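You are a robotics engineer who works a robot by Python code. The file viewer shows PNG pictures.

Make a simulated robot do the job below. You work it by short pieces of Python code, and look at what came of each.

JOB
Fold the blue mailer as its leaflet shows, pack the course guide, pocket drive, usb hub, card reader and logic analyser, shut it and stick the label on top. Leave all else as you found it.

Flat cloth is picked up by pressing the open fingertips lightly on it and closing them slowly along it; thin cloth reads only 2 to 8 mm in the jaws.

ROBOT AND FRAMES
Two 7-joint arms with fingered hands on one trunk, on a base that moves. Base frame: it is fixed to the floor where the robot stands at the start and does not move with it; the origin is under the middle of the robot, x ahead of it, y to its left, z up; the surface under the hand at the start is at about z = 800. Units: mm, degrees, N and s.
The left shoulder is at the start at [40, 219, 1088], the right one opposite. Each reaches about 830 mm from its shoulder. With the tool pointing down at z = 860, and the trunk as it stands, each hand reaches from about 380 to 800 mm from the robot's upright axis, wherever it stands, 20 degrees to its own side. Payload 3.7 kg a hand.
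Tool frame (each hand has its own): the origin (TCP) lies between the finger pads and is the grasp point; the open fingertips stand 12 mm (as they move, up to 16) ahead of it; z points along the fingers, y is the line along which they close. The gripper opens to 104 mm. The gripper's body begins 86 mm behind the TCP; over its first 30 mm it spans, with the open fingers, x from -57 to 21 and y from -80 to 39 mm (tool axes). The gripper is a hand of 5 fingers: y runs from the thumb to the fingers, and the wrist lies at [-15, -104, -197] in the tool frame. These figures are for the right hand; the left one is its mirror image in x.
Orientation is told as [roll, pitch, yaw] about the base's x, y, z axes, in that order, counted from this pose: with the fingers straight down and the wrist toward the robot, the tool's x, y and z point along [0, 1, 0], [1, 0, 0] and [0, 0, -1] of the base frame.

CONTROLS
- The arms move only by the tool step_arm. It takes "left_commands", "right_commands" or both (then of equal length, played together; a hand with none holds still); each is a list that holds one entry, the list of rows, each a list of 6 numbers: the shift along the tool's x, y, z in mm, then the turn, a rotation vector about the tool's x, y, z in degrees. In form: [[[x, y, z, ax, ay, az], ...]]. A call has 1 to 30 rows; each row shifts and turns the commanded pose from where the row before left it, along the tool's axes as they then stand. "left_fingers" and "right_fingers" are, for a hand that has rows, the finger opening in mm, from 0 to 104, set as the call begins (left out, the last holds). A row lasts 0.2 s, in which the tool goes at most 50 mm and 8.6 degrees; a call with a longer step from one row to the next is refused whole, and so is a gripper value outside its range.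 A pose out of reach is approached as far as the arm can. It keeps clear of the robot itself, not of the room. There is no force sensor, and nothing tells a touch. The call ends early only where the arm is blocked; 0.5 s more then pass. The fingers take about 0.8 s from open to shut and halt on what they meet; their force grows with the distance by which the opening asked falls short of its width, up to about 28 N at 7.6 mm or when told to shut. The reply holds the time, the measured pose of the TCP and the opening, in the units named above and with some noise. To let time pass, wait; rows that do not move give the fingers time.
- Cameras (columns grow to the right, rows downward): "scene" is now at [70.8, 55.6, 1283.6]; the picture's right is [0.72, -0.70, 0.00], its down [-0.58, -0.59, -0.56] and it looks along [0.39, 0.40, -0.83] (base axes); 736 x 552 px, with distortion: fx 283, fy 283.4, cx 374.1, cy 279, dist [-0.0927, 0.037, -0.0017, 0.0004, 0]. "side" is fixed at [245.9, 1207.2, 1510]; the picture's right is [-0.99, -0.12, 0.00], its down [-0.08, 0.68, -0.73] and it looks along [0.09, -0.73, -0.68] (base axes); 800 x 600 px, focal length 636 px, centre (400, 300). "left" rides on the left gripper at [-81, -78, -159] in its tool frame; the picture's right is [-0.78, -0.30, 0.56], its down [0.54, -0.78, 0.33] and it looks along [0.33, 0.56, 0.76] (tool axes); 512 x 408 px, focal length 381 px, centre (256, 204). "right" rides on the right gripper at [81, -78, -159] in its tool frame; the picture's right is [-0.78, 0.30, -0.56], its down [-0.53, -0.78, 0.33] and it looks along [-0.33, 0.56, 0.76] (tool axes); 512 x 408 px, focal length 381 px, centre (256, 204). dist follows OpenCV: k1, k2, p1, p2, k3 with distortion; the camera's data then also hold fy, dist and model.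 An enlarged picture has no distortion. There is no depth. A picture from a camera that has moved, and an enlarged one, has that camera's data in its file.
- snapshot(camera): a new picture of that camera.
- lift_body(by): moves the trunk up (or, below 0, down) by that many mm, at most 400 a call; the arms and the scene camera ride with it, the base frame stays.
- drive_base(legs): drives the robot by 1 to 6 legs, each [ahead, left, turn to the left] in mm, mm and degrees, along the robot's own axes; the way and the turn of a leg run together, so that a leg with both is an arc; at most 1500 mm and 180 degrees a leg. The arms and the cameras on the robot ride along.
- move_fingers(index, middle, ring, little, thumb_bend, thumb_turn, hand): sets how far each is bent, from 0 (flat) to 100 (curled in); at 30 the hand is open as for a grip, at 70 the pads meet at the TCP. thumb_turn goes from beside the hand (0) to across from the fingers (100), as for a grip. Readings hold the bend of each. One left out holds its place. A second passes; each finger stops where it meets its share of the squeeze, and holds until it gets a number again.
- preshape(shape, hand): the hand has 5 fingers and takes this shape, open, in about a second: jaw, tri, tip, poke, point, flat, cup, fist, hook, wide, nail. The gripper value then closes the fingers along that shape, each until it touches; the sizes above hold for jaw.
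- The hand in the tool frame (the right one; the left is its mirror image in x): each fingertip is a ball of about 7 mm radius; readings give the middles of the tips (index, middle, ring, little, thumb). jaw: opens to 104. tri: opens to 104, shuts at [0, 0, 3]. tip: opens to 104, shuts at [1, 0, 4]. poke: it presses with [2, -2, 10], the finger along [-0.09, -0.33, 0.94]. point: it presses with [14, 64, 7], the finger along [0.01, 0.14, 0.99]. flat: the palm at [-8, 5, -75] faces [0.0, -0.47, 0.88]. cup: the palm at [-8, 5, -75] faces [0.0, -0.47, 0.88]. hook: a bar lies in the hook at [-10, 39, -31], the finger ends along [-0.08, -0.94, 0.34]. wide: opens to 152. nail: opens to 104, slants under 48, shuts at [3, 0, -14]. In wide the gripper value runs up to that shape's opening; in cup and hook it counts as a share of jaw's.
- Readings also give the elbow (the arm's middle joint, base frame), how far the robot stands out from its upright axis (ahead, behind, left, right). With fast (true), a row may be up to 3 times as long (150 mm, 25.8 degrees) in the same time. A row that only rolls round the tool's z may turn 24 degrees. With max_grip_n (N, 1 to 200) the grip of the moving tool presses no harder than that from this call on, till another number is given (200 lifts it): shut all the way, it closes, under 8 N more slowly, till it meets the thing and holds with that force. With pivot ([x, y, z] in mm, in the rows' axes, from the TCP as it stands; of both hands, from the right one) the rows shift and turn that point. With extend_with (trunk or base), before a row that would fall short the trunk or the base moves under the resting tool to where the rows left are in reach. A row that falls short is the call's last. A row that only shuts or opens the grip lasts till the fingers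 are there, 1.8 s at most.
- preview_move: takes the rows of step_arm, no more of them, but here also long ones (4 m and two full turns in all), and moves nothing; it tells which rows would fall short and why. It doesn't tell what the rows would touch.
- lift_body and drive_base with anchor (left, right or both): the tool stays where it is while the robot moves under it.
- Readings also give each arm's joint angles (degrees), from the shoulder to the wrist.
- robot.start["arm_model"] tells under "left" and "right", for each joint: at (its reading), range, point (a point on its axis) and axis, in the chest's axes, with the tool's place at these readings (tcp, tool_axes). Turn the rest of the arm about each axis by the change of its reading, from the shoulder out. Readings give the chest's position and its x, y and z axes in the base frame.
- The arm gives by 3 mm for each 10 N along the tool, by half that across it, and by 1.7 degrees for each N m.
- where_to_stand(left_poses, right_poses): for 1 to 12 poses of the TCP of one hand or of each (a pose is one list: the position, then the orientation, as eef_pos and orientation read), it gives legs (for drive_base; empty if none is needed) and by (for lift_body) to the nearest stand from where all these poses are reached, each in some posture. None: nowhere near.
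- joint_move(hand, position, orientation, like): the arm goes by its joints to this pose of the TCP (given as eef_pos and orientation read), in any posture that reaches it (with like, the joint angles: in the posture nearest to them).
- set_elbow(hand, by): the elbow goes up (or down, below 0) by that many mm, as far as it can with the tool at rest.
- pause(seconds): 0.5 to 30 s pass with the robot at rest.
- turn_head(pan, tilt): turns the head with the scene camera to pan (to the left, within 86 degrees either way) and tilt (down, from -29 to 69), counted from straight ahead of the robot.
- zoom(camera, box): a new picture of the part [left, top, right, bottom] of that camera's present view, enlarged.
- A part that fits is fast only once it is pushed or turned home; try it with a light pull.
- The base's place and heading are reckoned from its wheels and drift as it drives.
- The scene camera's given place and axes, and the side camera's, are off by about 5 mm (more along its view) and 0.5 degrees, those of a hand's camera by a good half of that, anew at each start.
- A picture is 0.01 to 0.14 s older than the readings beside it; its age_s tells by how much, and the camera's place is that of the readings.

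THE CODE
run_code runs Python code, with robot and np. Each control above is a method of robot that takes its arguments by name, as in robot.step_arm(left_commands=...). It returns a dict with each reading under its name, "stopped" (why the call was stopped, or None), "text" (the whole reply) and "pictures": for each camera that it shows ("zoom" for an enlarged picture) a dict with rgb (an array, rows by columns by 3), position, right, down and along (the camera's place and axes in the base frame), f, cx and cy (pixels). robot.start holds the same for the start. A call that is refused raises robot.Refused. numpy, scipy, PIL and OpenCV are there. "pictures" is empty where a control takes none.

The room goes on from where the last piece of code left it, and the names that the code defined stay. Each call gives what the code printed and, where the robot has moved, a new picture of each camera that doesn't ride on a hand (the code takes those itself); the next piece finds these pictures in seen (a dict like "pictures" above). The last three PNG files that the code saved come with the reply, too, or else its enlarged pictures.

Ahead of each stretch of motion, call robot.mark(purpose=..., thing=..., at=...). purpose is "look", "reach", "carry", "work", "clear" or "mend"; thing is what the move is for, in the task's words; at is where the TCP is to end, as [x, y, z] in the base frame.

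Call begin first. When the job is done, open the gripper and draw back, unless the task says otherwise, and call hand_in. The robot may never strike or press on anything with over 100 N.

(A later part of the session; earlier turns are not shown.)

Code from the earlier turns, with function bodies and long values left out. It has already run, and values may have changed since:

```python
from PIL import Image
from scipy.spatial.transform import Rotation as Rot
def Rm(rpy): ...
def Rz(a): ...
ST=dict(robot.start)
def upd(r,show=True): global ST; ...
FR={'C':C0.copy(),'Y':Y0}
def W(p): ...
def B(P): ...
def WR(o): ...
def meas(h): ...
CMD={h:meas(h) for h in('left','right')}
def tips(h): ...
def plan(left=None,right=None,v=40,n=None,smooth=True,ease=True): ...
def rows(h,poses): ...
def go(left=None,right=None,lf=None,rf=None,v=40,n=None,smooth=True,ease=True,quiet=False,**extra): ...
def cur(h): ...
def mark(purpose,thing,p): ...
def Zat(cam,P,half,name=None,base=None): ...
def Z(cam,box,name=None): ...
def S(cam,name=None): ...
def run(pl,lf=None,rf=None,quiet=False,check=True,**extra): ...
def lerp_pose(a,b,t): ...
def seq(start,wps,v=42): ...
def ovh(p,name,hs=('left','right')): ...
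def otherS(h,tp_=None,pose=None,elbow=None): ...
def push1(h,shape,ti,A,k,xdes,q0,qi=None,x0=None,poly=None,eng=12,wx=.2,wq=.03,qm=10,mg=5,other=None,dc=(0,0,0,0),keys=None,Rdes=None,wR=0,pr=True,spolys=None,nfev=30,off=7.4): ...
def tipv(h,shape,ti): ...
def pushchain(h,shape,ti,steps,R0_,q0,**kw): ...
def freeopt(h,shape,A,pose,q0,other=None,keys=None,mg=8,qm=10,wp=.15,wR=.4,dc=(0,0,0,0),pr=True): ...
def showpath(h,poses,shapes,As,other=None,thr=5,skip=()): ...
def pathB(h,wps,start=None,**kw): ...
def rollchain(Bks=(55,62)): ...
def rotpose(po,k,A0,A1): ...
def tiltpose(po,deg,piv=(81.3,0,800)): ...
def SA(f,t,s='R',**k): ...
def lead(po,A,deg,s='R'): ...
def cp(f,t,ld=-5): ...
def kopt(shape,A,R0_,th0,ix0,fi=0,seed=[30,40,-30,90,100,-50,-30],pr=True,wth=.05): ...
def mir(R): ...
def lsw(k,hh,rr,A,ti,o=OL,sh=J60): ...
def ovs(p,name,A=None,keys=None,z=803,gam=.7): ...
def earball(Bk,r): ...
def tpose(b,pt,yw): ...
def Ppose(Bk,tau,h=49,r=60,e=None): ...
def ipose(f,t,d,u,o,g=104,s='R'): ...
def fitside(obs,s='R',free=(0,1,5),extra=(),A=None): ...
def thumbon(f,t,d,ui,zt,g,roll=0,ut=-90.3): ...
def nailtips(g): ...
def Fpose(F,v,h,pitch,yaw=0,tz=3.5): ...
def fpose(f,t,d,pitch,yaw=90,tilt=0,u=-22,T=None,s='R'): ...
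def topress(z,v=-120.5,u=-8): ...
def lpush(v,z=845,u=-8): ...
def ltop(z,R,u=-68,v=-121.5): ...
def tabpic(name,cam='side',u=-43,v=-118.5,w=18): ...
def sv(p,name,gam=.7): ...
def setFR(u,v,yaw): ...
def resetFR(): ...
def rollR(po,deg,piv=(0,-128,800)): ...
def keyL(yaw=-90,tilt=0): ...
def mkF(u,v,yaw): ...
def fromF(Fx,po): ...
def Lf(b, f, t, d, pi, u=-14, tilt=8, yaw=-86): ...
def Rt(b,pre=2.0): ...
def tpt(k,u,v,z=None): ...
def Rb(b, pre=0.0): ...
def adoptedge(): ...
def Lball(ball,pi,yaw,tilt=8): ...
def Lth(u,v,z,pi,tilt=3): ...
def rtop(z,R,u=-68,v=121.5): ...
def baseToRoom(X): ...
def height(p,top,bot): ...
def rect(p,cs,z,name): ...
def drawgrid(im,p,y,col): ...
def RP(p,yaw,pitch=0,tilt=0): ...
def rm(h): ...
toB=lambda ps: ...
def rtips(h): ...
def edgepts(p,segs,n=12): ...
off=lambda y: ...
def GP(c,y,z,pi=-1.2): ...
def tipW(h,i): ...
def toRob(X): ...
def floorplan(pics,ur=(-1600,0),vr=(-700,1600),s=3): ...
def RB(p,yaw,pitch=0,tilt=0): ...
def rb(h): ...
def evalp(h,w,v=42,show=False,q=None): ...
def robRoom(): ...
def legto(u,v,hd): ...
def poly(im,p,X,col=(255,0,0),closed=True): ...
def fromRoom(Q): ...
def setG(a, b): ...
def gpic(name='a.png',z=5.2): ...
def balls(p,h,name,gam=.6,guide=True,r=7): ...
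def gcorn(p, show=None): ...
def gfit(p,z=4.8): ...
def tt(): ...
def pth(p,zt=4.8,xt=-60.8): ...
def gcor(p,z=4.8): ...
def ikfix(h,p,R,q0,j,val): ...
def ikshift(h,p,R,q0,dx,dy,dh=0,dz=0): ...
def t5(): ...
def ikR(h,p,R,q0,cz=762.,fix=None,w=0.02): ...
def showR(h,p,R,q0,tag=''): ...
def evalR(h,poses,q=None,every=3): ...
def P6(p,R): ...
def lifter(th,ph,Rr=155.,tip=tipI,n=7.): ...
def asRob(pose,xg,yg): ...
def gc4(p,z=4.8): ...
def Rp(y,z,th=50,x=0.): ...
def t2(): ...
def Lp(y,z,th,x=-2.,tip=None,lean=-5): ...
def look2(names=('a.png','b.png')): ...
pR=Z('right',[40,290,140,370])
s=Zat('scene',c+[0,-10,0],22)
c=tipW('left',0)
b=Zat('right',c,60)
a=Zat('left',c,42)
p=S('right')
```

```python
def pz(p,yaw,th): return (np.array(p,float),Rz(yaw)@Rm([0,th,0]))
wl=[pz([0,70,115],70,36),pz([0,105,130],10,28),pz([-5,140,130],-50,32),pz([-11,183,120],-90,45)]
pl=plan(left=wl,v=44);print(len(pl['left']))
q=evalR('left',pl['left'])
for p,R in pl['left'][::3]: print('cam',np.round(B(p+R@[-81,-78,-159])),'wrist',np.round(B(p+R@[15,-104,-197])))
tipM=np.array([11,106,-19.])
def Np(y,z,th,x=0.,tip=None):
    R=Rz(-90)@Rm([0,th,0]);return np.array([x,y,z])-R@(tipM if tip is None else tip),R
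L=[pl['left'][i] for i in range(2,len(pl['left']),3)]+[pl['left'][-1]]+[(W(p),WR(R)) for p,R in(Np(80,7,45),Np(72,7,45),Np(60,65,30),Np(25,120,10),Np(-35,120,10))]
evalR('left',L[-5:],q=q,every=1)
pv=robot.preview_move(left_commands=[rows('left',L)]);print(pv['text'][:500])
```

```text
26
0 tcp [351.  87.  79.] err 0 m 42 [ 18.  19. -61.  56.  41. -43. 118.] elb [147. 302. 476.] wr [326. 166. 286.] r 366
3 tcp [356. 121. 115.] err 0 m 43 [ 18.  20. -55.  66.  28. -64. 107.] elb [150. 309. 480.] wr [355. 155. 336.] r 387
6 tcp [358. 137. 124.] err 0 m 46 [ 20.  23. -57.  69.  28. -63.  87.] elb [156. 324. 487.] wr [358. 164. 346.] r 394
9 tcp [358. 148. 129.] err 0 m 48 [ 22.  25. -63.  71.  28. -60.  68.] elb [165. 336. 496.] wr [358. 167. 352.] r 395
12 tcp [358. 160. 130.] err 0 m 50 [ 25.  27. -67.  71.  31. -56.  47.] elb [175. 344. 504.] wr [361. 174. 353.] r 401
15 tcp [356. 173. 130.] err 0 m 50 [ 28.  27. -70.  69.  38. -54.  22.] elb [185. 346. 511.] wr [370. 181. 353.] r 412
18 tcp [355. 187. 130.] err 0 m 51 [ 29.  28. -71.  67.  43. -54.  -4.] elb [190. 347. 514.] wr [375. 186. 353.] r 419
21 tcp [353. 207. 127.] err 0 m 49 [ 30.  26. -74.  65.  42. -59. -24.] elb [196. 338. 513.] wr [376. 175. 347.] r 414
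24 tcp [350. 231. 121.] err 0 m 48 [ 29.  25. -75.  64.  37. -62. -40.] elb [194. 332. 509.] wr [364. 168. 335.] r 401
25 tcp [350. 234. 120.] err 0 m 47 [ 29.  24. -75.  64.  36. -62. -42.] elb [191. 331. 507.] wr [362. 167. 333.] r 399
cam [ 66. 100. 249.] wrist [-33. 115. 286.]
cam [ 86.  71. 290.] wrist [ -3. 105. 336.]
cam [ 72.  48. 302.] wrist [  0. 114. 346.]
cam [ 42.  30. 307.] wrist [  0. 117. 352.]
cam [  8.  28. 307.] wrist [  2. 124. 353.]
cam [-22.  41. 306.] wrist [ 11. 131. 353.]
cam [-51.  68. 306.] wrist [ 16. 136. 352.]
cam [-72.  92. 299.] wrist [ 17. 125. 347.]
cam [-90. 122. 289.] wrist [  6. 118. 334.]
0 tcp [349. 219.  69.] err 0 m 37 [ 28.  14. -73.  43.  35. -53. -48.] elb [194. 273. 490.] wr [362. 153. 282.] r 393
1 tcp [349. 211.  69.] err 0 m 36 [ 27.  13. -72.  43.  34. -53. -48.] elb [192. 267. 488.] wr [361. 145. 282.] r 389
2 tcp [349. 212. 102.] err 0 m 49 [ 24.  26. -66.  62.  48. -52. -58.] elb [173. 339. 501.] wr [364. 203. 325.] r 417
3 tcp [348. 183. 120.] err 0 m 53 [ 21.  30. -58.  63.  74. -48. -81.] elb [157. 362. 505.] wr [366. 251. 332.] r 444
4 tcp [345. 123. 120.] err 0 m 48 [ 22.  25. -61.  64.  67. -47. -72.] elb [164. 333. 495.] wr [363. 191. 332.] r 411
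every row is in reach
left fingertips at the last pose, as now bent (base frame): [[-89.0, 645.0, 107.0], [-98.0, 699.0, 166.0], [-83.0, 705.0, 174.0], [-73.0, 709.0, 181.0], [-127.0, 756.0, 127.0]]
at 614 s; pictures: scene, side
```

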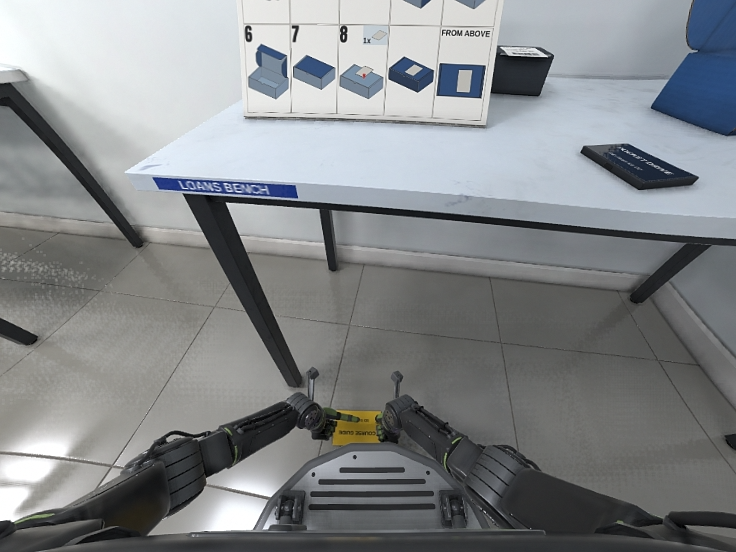

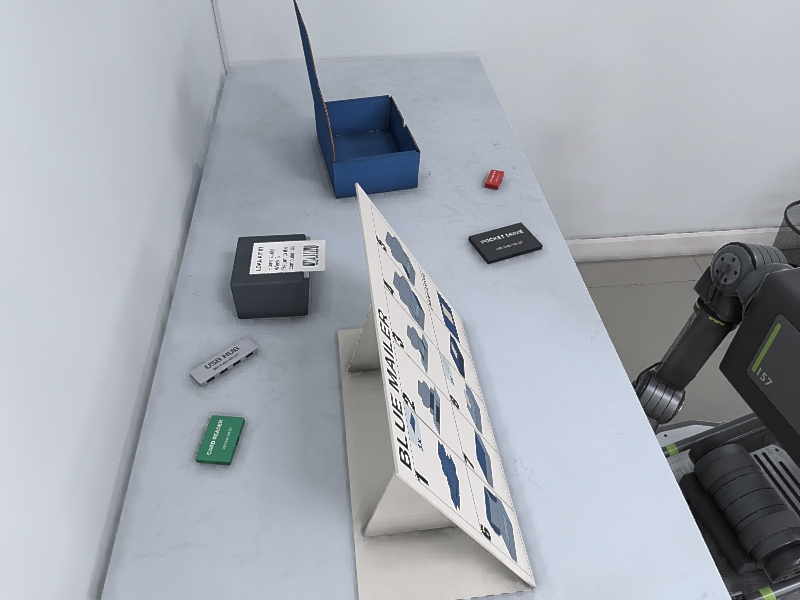

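```python
mark('mend','course guide',[-11,183,120])
run(pl,check=False)
r=upd(robot.preshape(shape='flat',hand='left'));print(ST['left_fingertips'],ST['left_bend']);print(tips('left'))
p=S('right');balls(p,'left','c.png');print(gc4(p))
b=Zat('right',tipW('left',1),60);balls(b,'left','a.png',.55)
p=S('left');balls(p,'left','b.png')
```

```text
left: tcp[-10.8 186.8 118.2] rpy[  0.   44.8 -90. ] d(meas-cmd)[ 0.2  3.8 -1.8] dang[-0.2 -0.   0. ] gap 98.6 q[  51.   22. -118.   64.   59.  -46.  -24.] elbow[-94. 270. 567.]
   index [-10.  146.3  75.1] mid [ -2.1 155.8 154.7] thumb [-10.5 230.8 158.9] | tool [0.8, 59.1, 2.0] [0.3, -59.9, 2.1]
[[-10.8, 92.2, -20.2], [10.4, 103.3, -16.9], [32.5, 93.1, -18.8], [56.0, 64.8, -27.3], [-49.8, 52.1, -45.2]] [4.0, 2.0, 4.0, 17.0, 33.0, 9.0]
[[-21.4 107.3  67.7]
 [ -0.1 101.8  57.5]
 [ 21.9 107.7  66.1]
 [ 45.4 121.9  92.1]
 [-60.4 118.1 113.6]]
{'far-left': array([52. , 74.1]), 'far-right': array([ 54.4, -73.5]), 'near-left': array([-52.4,  71.6]), 'near-right': array([  3.5, -72.6])}
at 620 s; pictures: scene, side, c.png, a.png, b.png
```

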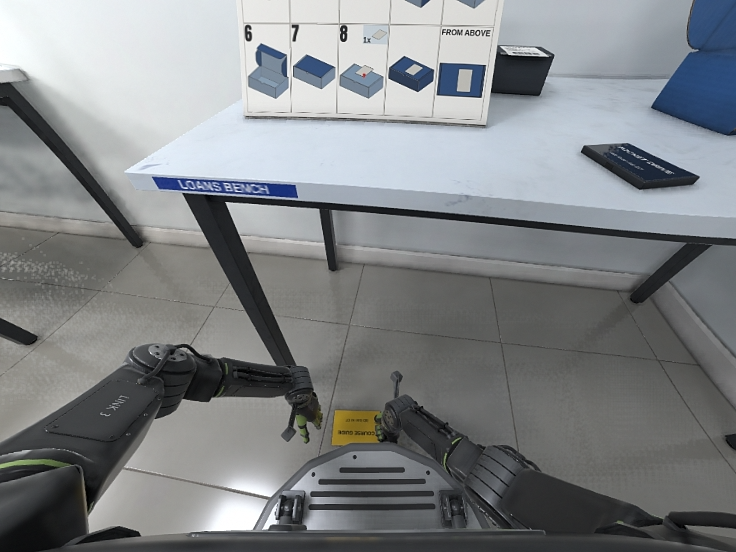

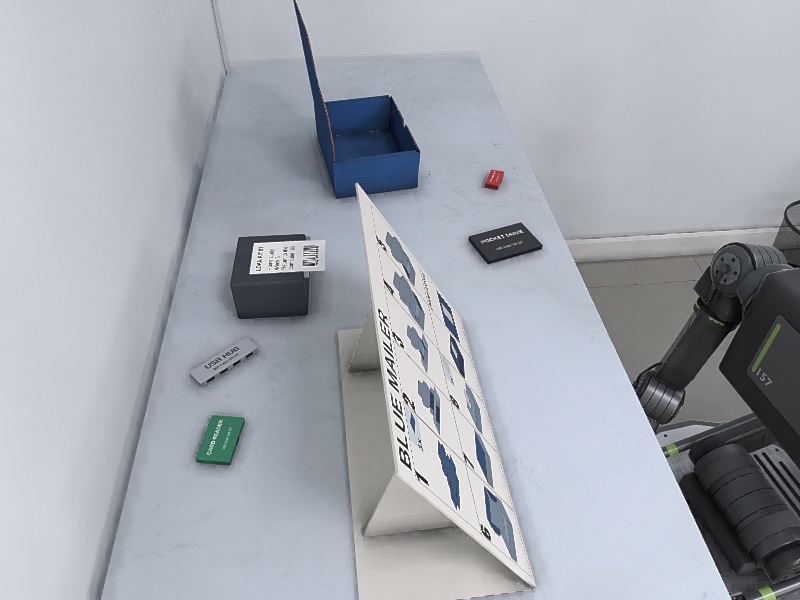

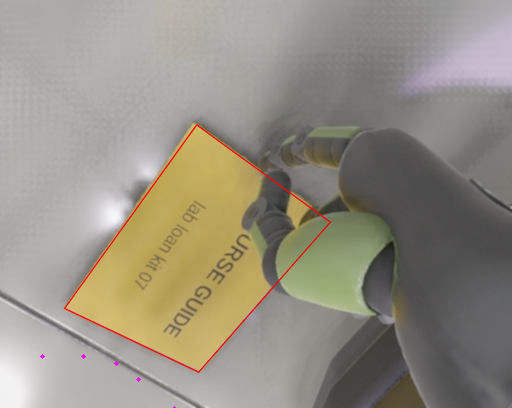

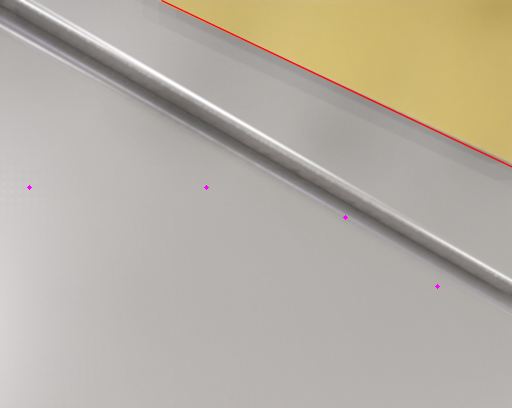

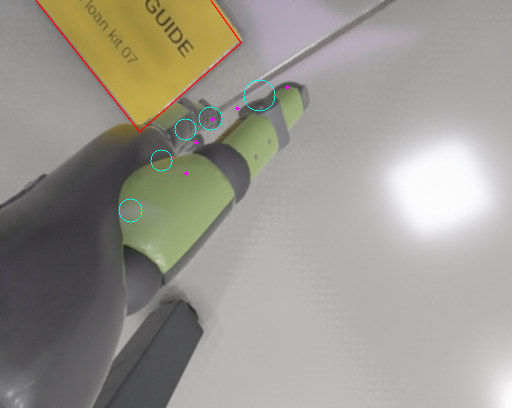

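```python
tipM=np.array([10.4,103.3,-16.9])
def t3():
    a=tips('left');b=tips('right');e=np.degrees(Rot.from_matrix(Rz(-FR['Y'])@meas('left')[1]@CMD['left'][1].T@Rz(FR['Y'])).as_rotvec())
    print('t',ST['time_s'],'L mid',np.round(a[1],1),'tool',ST['left_fingertips'][1],'d',np.round(B(meas('left')[0])-cur('left')[0],1),np.round(e,1),'| R idx',np.round(b[0],1),'d',np.round(B(meas('right')[0])-cur('right')[0],1))
def look3():
    p=S('right');g=gc4(p);print({k:v.tolist() for k,v in g.items()},'len',round(g['far-left'][1]-g['far-right'][1],1))
    b=Zat('right',tipW('left',1),45,base=p);balls(b,'left','a.png',.55,guide=False)
    a=Zat('left',tipW('left',1),50);balls(a,'left','b.png',.55,guide=False)
go(left=[Np(88,30,42,x=1),Np(84,14,40,x=1),Np(84,9.5,40,x=1)],v=22,quiet=True);t3();look3()
```

```text
t 621.3 L mid [ 1.8 83.1  9.5] tool [10.7, 106.3, -19.5] d [ 0.6  3.2 -0.3] [-0.1  0.  -0.1] | R idx [  3.1 -81.4   8.5] d [ 0.5 -2.2  0.3]
{'far-left': [51.1, 76.6], 'far-right': [53.8, -72.0], 'near-left': [-54.2, 73.8], 'near-right': [3.3, -72.5]} len 148.6
at 621 s; pictures: scene, side, a.png, b.png
```

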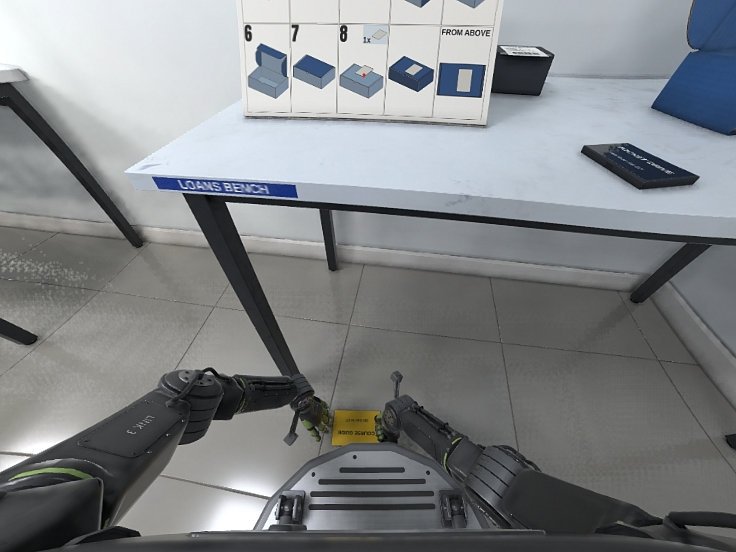

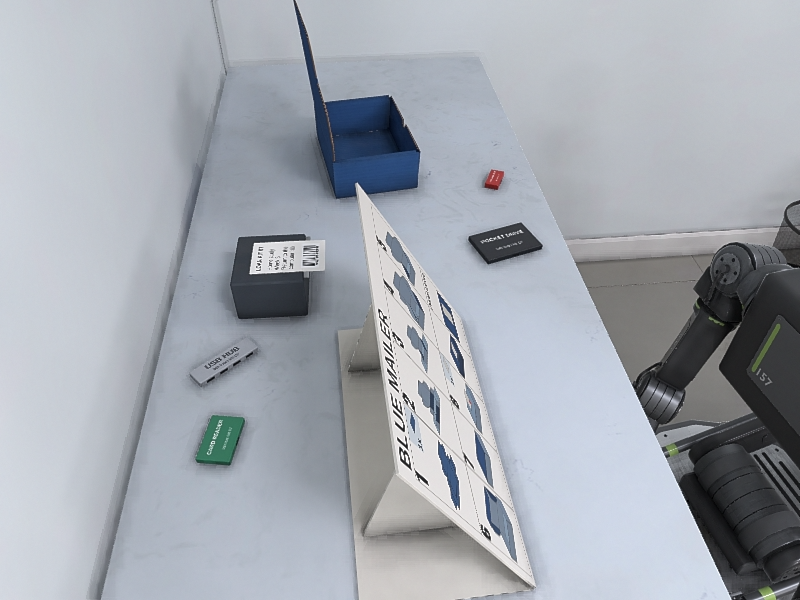

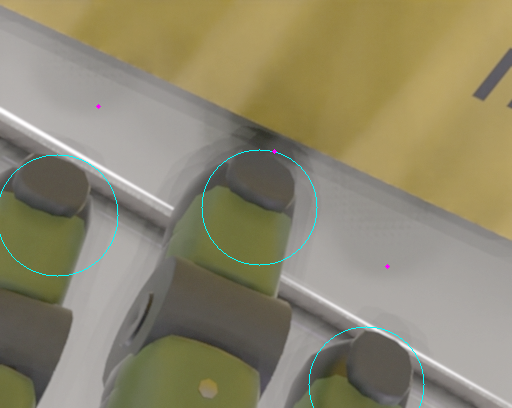

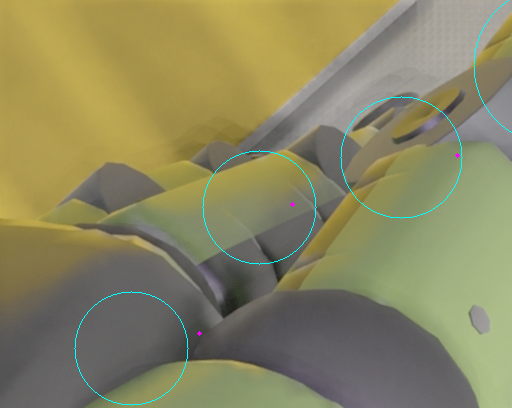

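```python
go(left=[Np(84,6.6,40,x=1)],n=2,quiet=True,check=False);t3();look3()
Image.open('a.png').save('c.png')
go(left=[Np(75.5,6.4,40,x=1)],n=4,quiet=True,check=False,ease=False);t3();look3()
```

```text
t 622.1 L mid [ 1.  81.1  6.2] tool [10.7, 106.3, -19.5] d [-0.2  1.3 -0.9] [-0.2 -0.1 -0.1] | R idx [  3.3 -81.2   7.1] d [ 0.9 -2.4  0.6]
{'far-left': [50.6, 76.8], 'far-right': [53.8, -71.8], 'near-left': [-53.8, 74.8], 'near-right': [2.7, -71.7]} len 148.6
t 623.4 L mid [ 1.3 77.   5.4] tool [9.9, 104.7, -16.5] d [ 0.8  2.5 -0.2] [-0.2 -0.1 -0. ] | R idx [  3.3 -81.    7.1] d [ 0.9 -2.4  0.7]
{'far-left': [50.8, 75.3], 'far-right': [54.1, -72.9], 'near-left': [-54.0, 72.7], 'near-right': [2.7, -71.6]} len 148.2
at 623 s; pictures: scene, side, c.png, a.png, b.png
```

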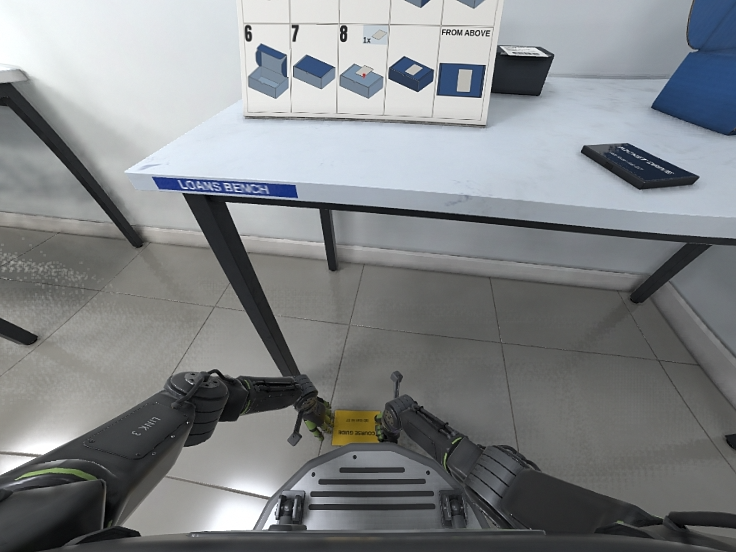

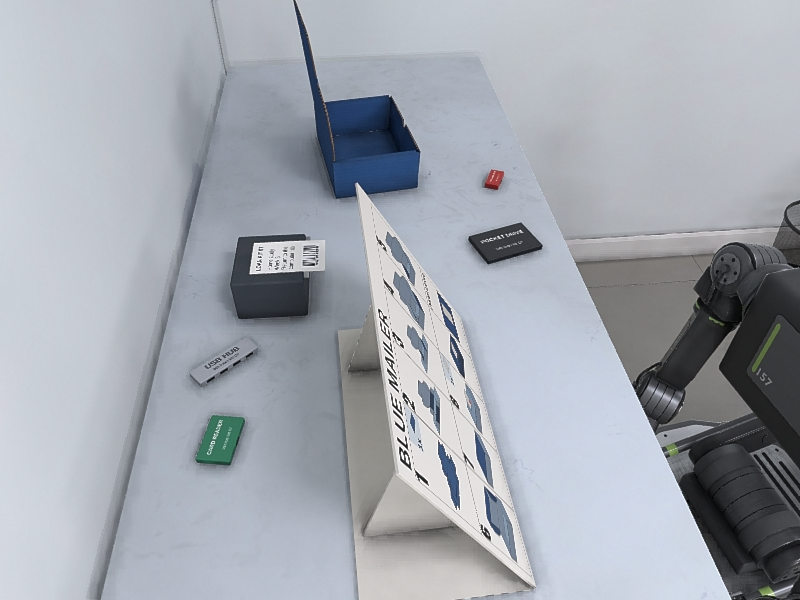

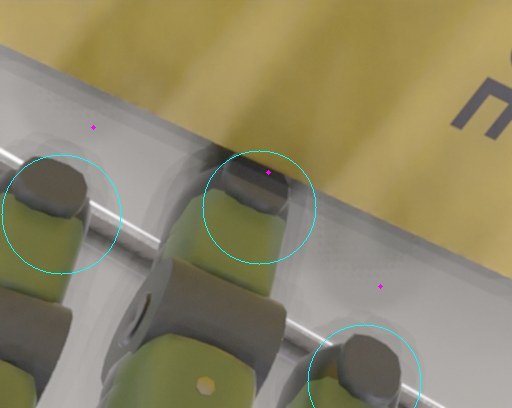

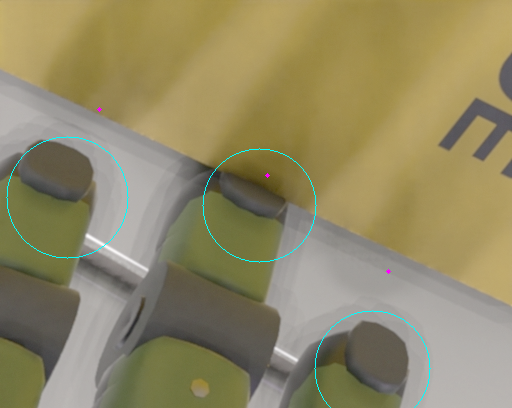

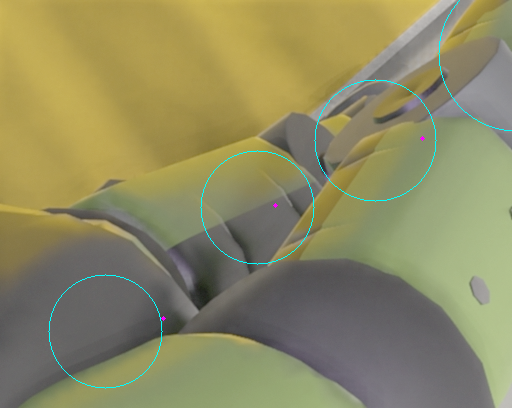

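```python
go(left=[Np(71.5,6.8,39.5,x=1),Np(70.5,9,39,x=1),Np(70,16,37,x=1)],n=8,quiet=True,check=False,ease=False);t3();look3()
p=S('right');sv(p,'c.png',.6)
```

```text
t 625.5 L mid [ 3.7 57.9 19.1] tool [10.9, 111.6, -28.4] d [ 1.8  1.3 -0.8] [ 0.2 -0.2  0.1] | R idx [  3.  -81.7   7.2] d [ 0.7 -2.8  0.6]
{'far-left': [52.6, 74.9], 'far-right': [53.9, -72.4], 'near-left': [-51.9, 74.6], 'near-right': [2.4, -72.5]} len 147.3
at 625 s; pictures: scene, side, a.png, b.png, c.png
```

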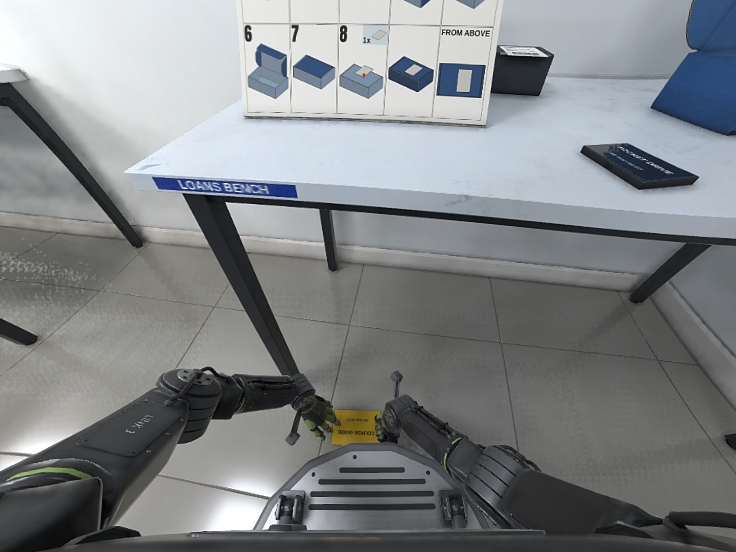

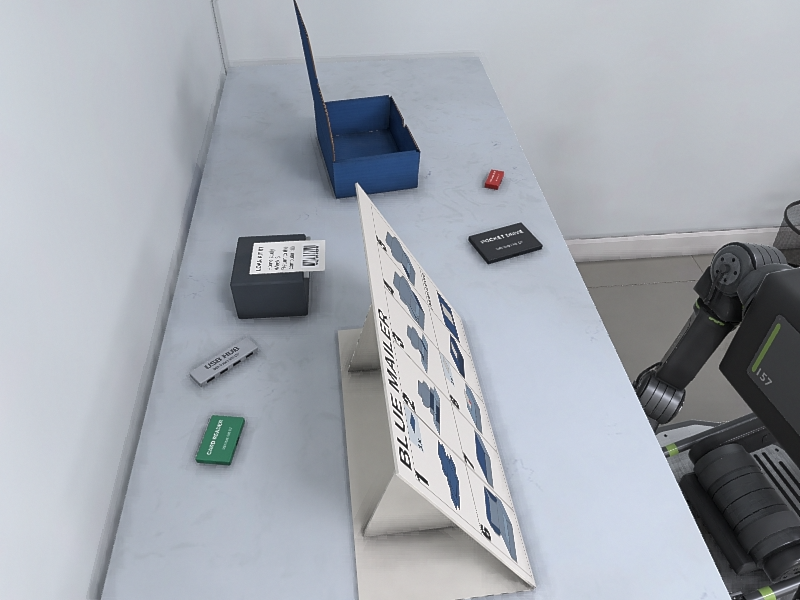

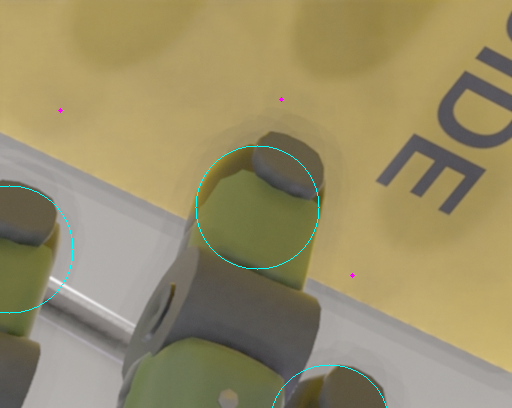

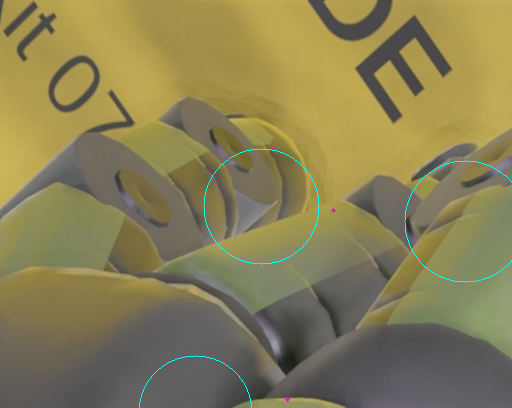

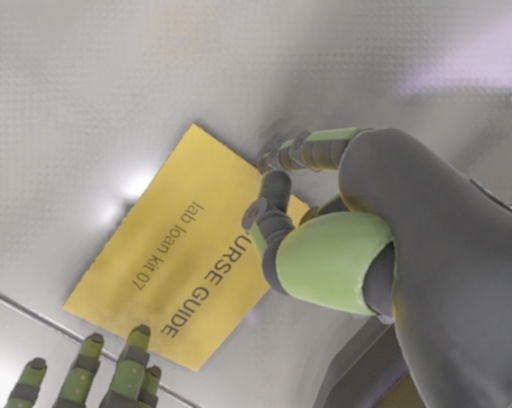

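```python
def Mp(p,yaw,th,tip): 
    R=Rz(yaw)@Rm([0,th,0]);return np.array(p,float)-R@tip,R
tipM2=np.array([11,88,-9.])
wl=[Mp([0,88,60],-80,42,tipM),Mp([5,110,75],-20,48,tipM),Mp([3,112,70],45,45,tipM),Mp([1,100,40],90,34,tipM)]
pl=plan(left=wl,v=44);print(len(pl['left']));q=evalR('left',pl['left'],every=4)
run(pl,check=True,max_grip_n=200)
r=upd(robot.move_fingers(hand='left',middle=11));print(ST['left_fingertips'],ST['left_bend']);print(tips('left'));t3()
p=S('right');balls(p,'left','c.png');print(gc4(p))
p=S('left');balls(p,'left','b.png')
```

```text
25
0 tcp [346. 217.  81.] err 0 m 44 [ 38.  21. -99.  53.  56. -43. -38.] elb [229. 313. 524.] wr [362. 177. 301.] r 403
4 tcp [314. 220. 132.] err 0 m 50 [ 30.  27. -76.  69.  42. -65. -12.] elb [192. 346. 514.] wr [360. 174. 346.] r 400
8 tcp [287. 189. 140.] err 0 m 44 [ 26.  26. -70.  70.  43. -71.  16.] elb [181. 341. 505.] wr [360. 166. 351.] r 396
12 tcp [283. 151. 139.] err 0 m 45 [ 24.  26. -66.  71.  45. -70.  45.] elb [171. 340. 500.] wr [355. 167. 350.] r 392
16 tcp [299. 106. 133.] err 0 m 47 [ 21.  24. -62.  71.  42. -66.  75.] elb [159. 330. 490.] wr [347. 155. 346.] r 380
20 tcp [329.  76. 115.] err 0 m 39 [ 16.  16. -54.  67.  28. -66. 106.] elb [142. 290. 470.] wr [339. 121. 333.] r 360
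24 tcp [365.  55.  84.] err 0 m 24 [ 15.   1. -39.  51.   9. -63. 122.] elb [140. 211. 461.] wr [351.  79. 306.] r 360
left: tcp[12.9  8.9 84.2] rpy[ 0.2 34.1 89.9] d(meas-cmd)[1.5 3.9 0.4] dang[-0.1  0.2 -0.2] gap 0.1 q[ 32.  11. -86.  51.  41. -54. 144.] elbow[-151.  201.  499.]
   index [ 23.9 100.   50.1] mid [  2.9 107.9  41.2] thumb [53.  82.7 90.3] | tool [-10.9, 94.6, -22.9] [-39.9, 57.8, -46.6]
[[-10.9, 94.6, -22.9], [9.6, 90.6, -7.4], [31.8, 96.9, -22.9], [53.9, 74.7, -36.0], [-39.9, 57.8, -46.6]] [1.0, 11.0, 0.0, 0.0, 70.0, 0.0]
[[ 23.7  99.8  49.6]
 [  3.3  87.7  39. ]
 [-19.  101.6  48.3]
 [-41.   90.5  71.6]
 [ 52.8  82.7  89.9]]
t 631.9 L mid [ 3.3 87.7 39. ] tool [9.6, 90.6, -7.4] d [ 1.7  3.7 -0.1] [-0.1 -0.   0.1] | R idx [  2.1 -81.7   8.7] d [ 0.9 -2.9  0.4]
{'far-left': array([52.8, 76. ]), 'far-right': array([ 53.6, -72.7]), 'near-left': array([-52.4,  74.1]), 'near-right': array([  2.7, -71.7])}
at 632 s; pictures: scene, side, c.png, b.png
```

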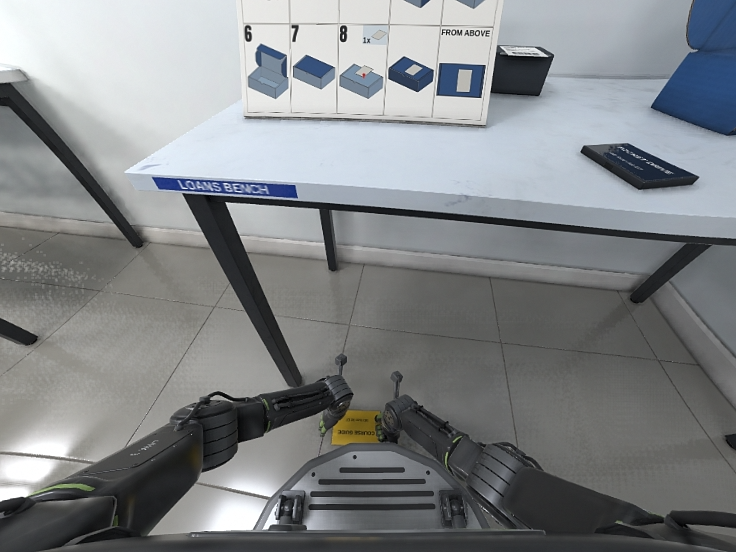

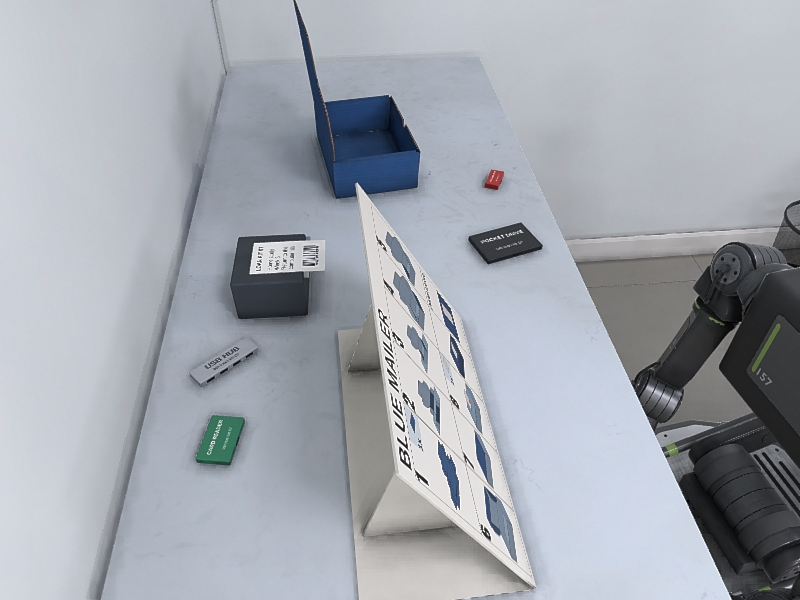

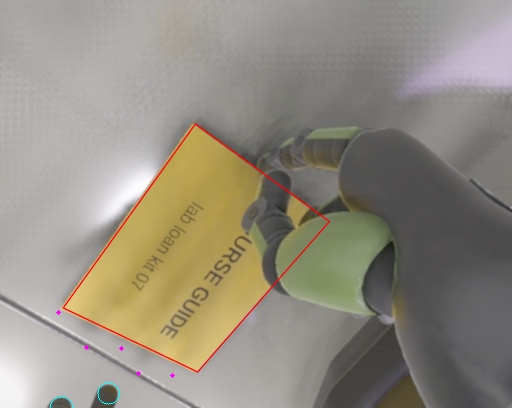

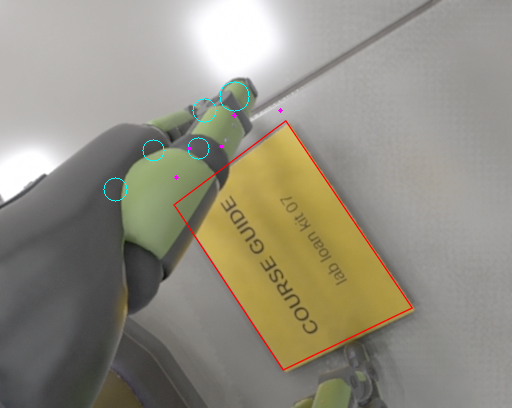

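```python
r=upd(robot.move_fingers(hand='left',thumb_turn=100,thumb_bend=50));print(ST['left_fingertips'],ST['left_bend'])
tipQ=np.array(ST['left_fingertips'][1])
def Qp(y,z,th,x=0.,tip=None):
    R=Rz(90)@Rm([0,th,0]);return np.array([x,y,z])-R@(tipQ if tip is None else tip),R
go(left=[Qp(81,22,34),Qp(80,11,34)],n=4,quiet=True);t3();look3();print(gc4(S('left')))
```

```text
[[-10.9, 94.6, -22.9], [9.4, 89.2, -6.4], [31.8, 96.9, -22.9], [53.9, 74.7, -36.0], [-77.5, 10.0, -37.2]] [1.0, 11.0, 0.0, 0.0, 73.0, 24.0]
t 634.6 L mid [ 0.3 81.4  9.1] tool [9.4, 89.2, -6.4] d [ 0.5  1.5 -1.8] [-0.1 -0.   0.1] | R idx [  2.3 -79.6   7.1] d [ 1.3 -1.8  1. ]
{'far-left': [52.5, 75.8], 'far-right': [53.9, -72.6], 'near-left': [-52.3, 74.0], 'near-right': [1.1, -67.5]} len 148.4
{'far-left': array([ 53.3, -48.9]), 'far-right': array([ 52.5, -74.8]), 'near-left': array([-51.8, -11. ]), 'near-right': array([-51.6, -74.3])}
at 635 s; pictures: scene, side, a.png, b.png
```

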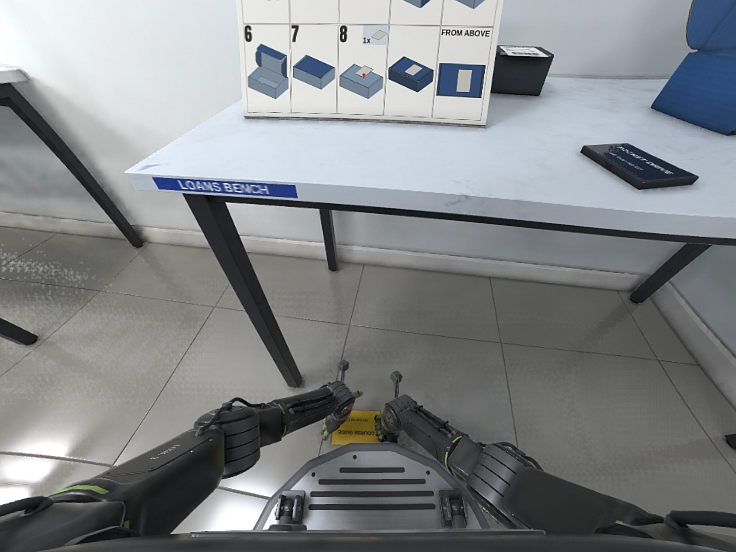

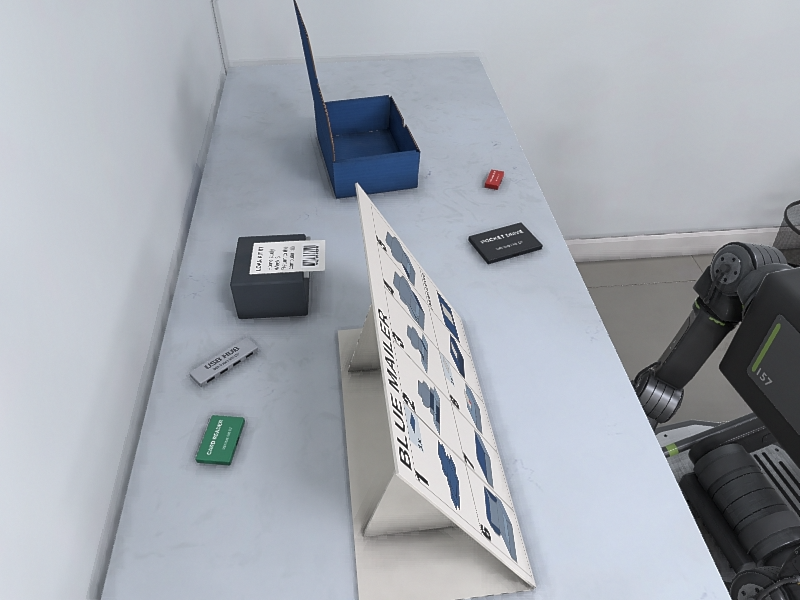

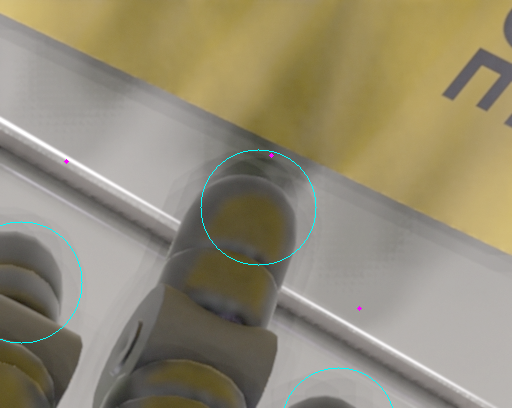

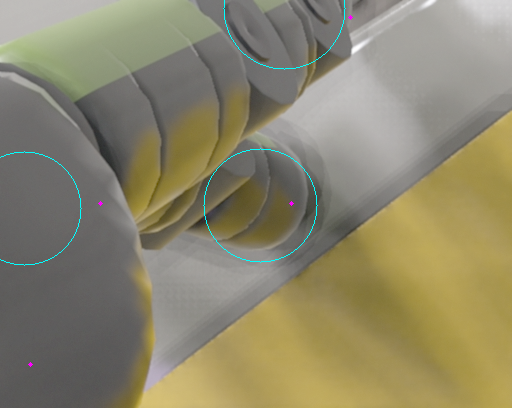

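```python
go(left=[Qp(79,8,34),Qp(78.2,5.0,34)],n=3,quiet=True);t3();look3()
```

```text
t 635.7 L mid [-1.7 82.5  7. ] tool [11.5, 91.7, -6.8] d [0.8 1.2 1.5] [1.1 0.  0.2] | R idx [  2.8 -81.4   8.7] d [ 0.9 -1.5  1. ]
{'far-left': [39.5, 73.6], 'far-right': [54.2, -74.9], 'near-left': [-51.2, 71.3], 'near-right': [2.4, -71.6]} len 148.5
at 636 s; pictures: scene, side, a.png, b.png
```

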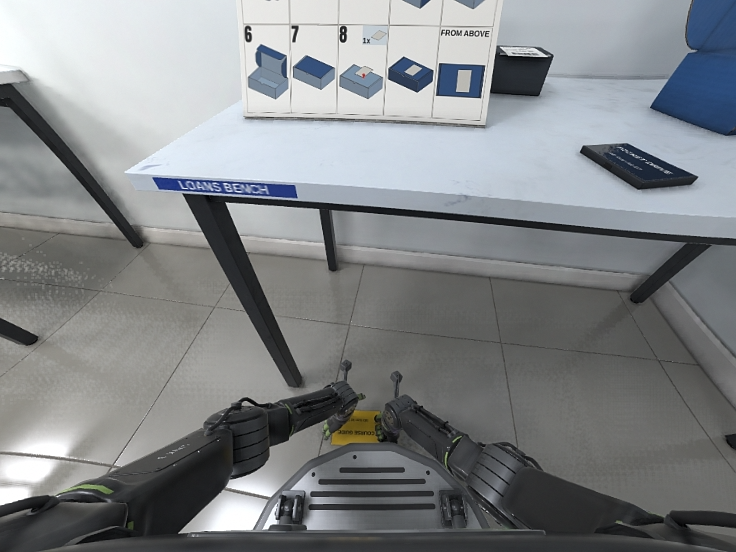

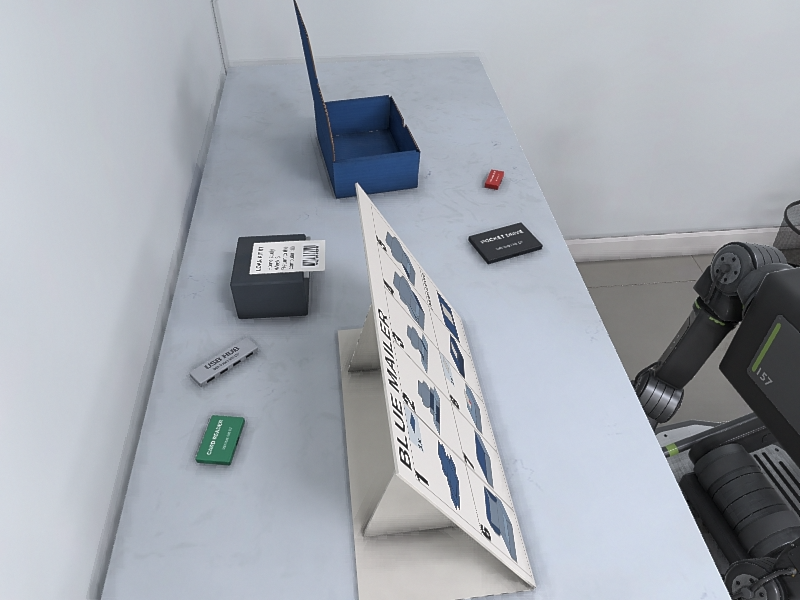

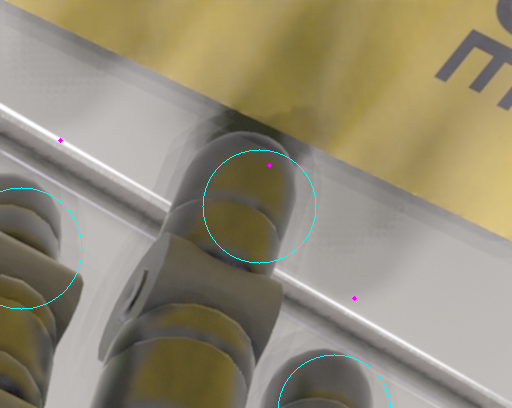

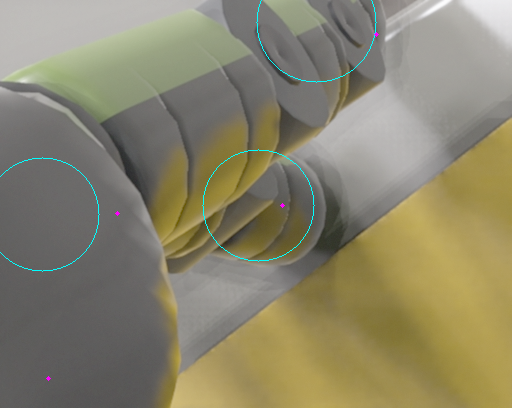

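```python
r=upd(robot.step_arm(left_commands=[[[0.]*6]],max_grip_n=8))
r=upd(robot.move_fingers(hand='left',middle=45));t3();print(ST['left_bend']);look3()
```

```text
t 637.7 L mid [-1.1 82.2  7.2] tool [10.9, 90.9, -7.0] d [0.6 1.4 1.1] [1.1 0.  0.1] | R idx [  2.8 -81.8   8.3] d [ 0.9 -1.9  0.6]
[1.0, 11.0, 0.0, 1.0, 32.0, 85.0]
{'far-left': [53.3, 73.3], 'far-right': [54.4, -74.5], 'near-left': [-51.0, 71.8], 'near-right': [2.7, -71.2]} len 147.8
at 638 s; pictures: scene, side, a.png, b.png
```

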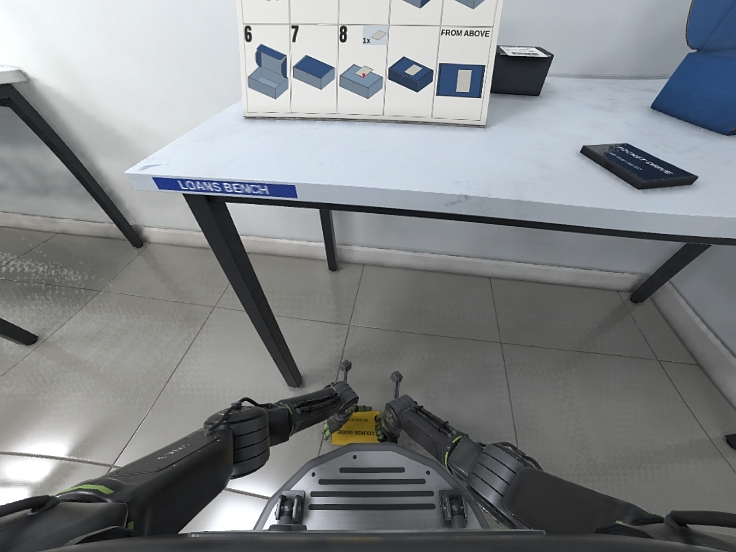

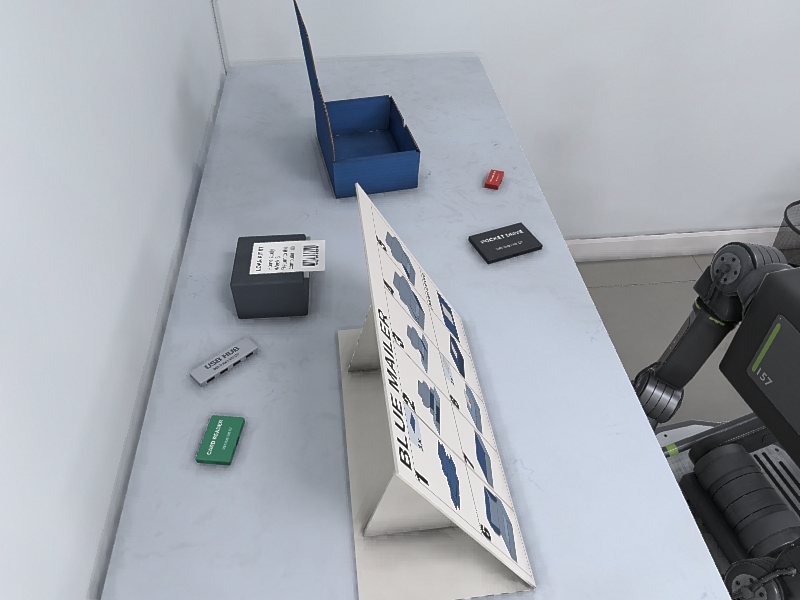

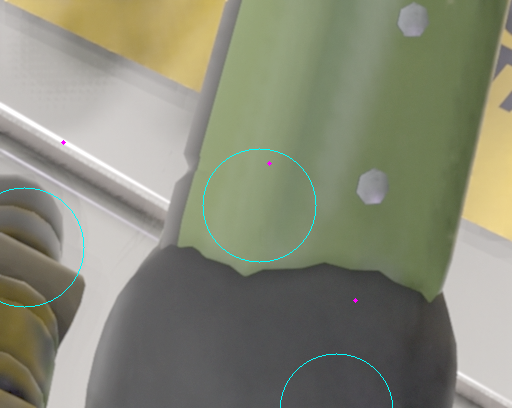

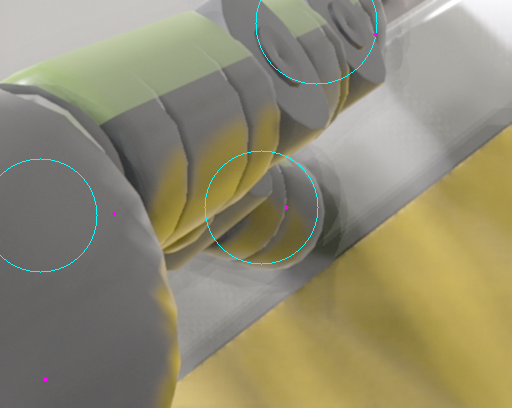

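```python
go(right=[Rp(-73.5,7.2)],n=4,quiet=True,check=False);t3();print(ST['left_bend'],ST['left_fingertips'][4]);look3()
p=S('right');sv(p,'c.png',.6)
```

```text
t 639.0 L mid [ 0.4 82.6  6.8] tool [11.0, 91.6, -8.1] d [2.2 0.8 0.4] [0.9 0.  0.1] | R idx [  2.8 -81.5   9.5] d [ 1.2 -5.3  2.7]
[1.0, 11.0, 0.0, 1.0, 32.0, 100.0] [2.4, -50.9, 4.6]
{'far-left': [52.6, 74.2], 'far-right': [53.5, -73.7], 'near-left': [-19.2, 72.6], 'near-right': [2.1, -69.3]} len 147.9
at 639 s; pictures: scene, side, a.png, b.png, c.png
```

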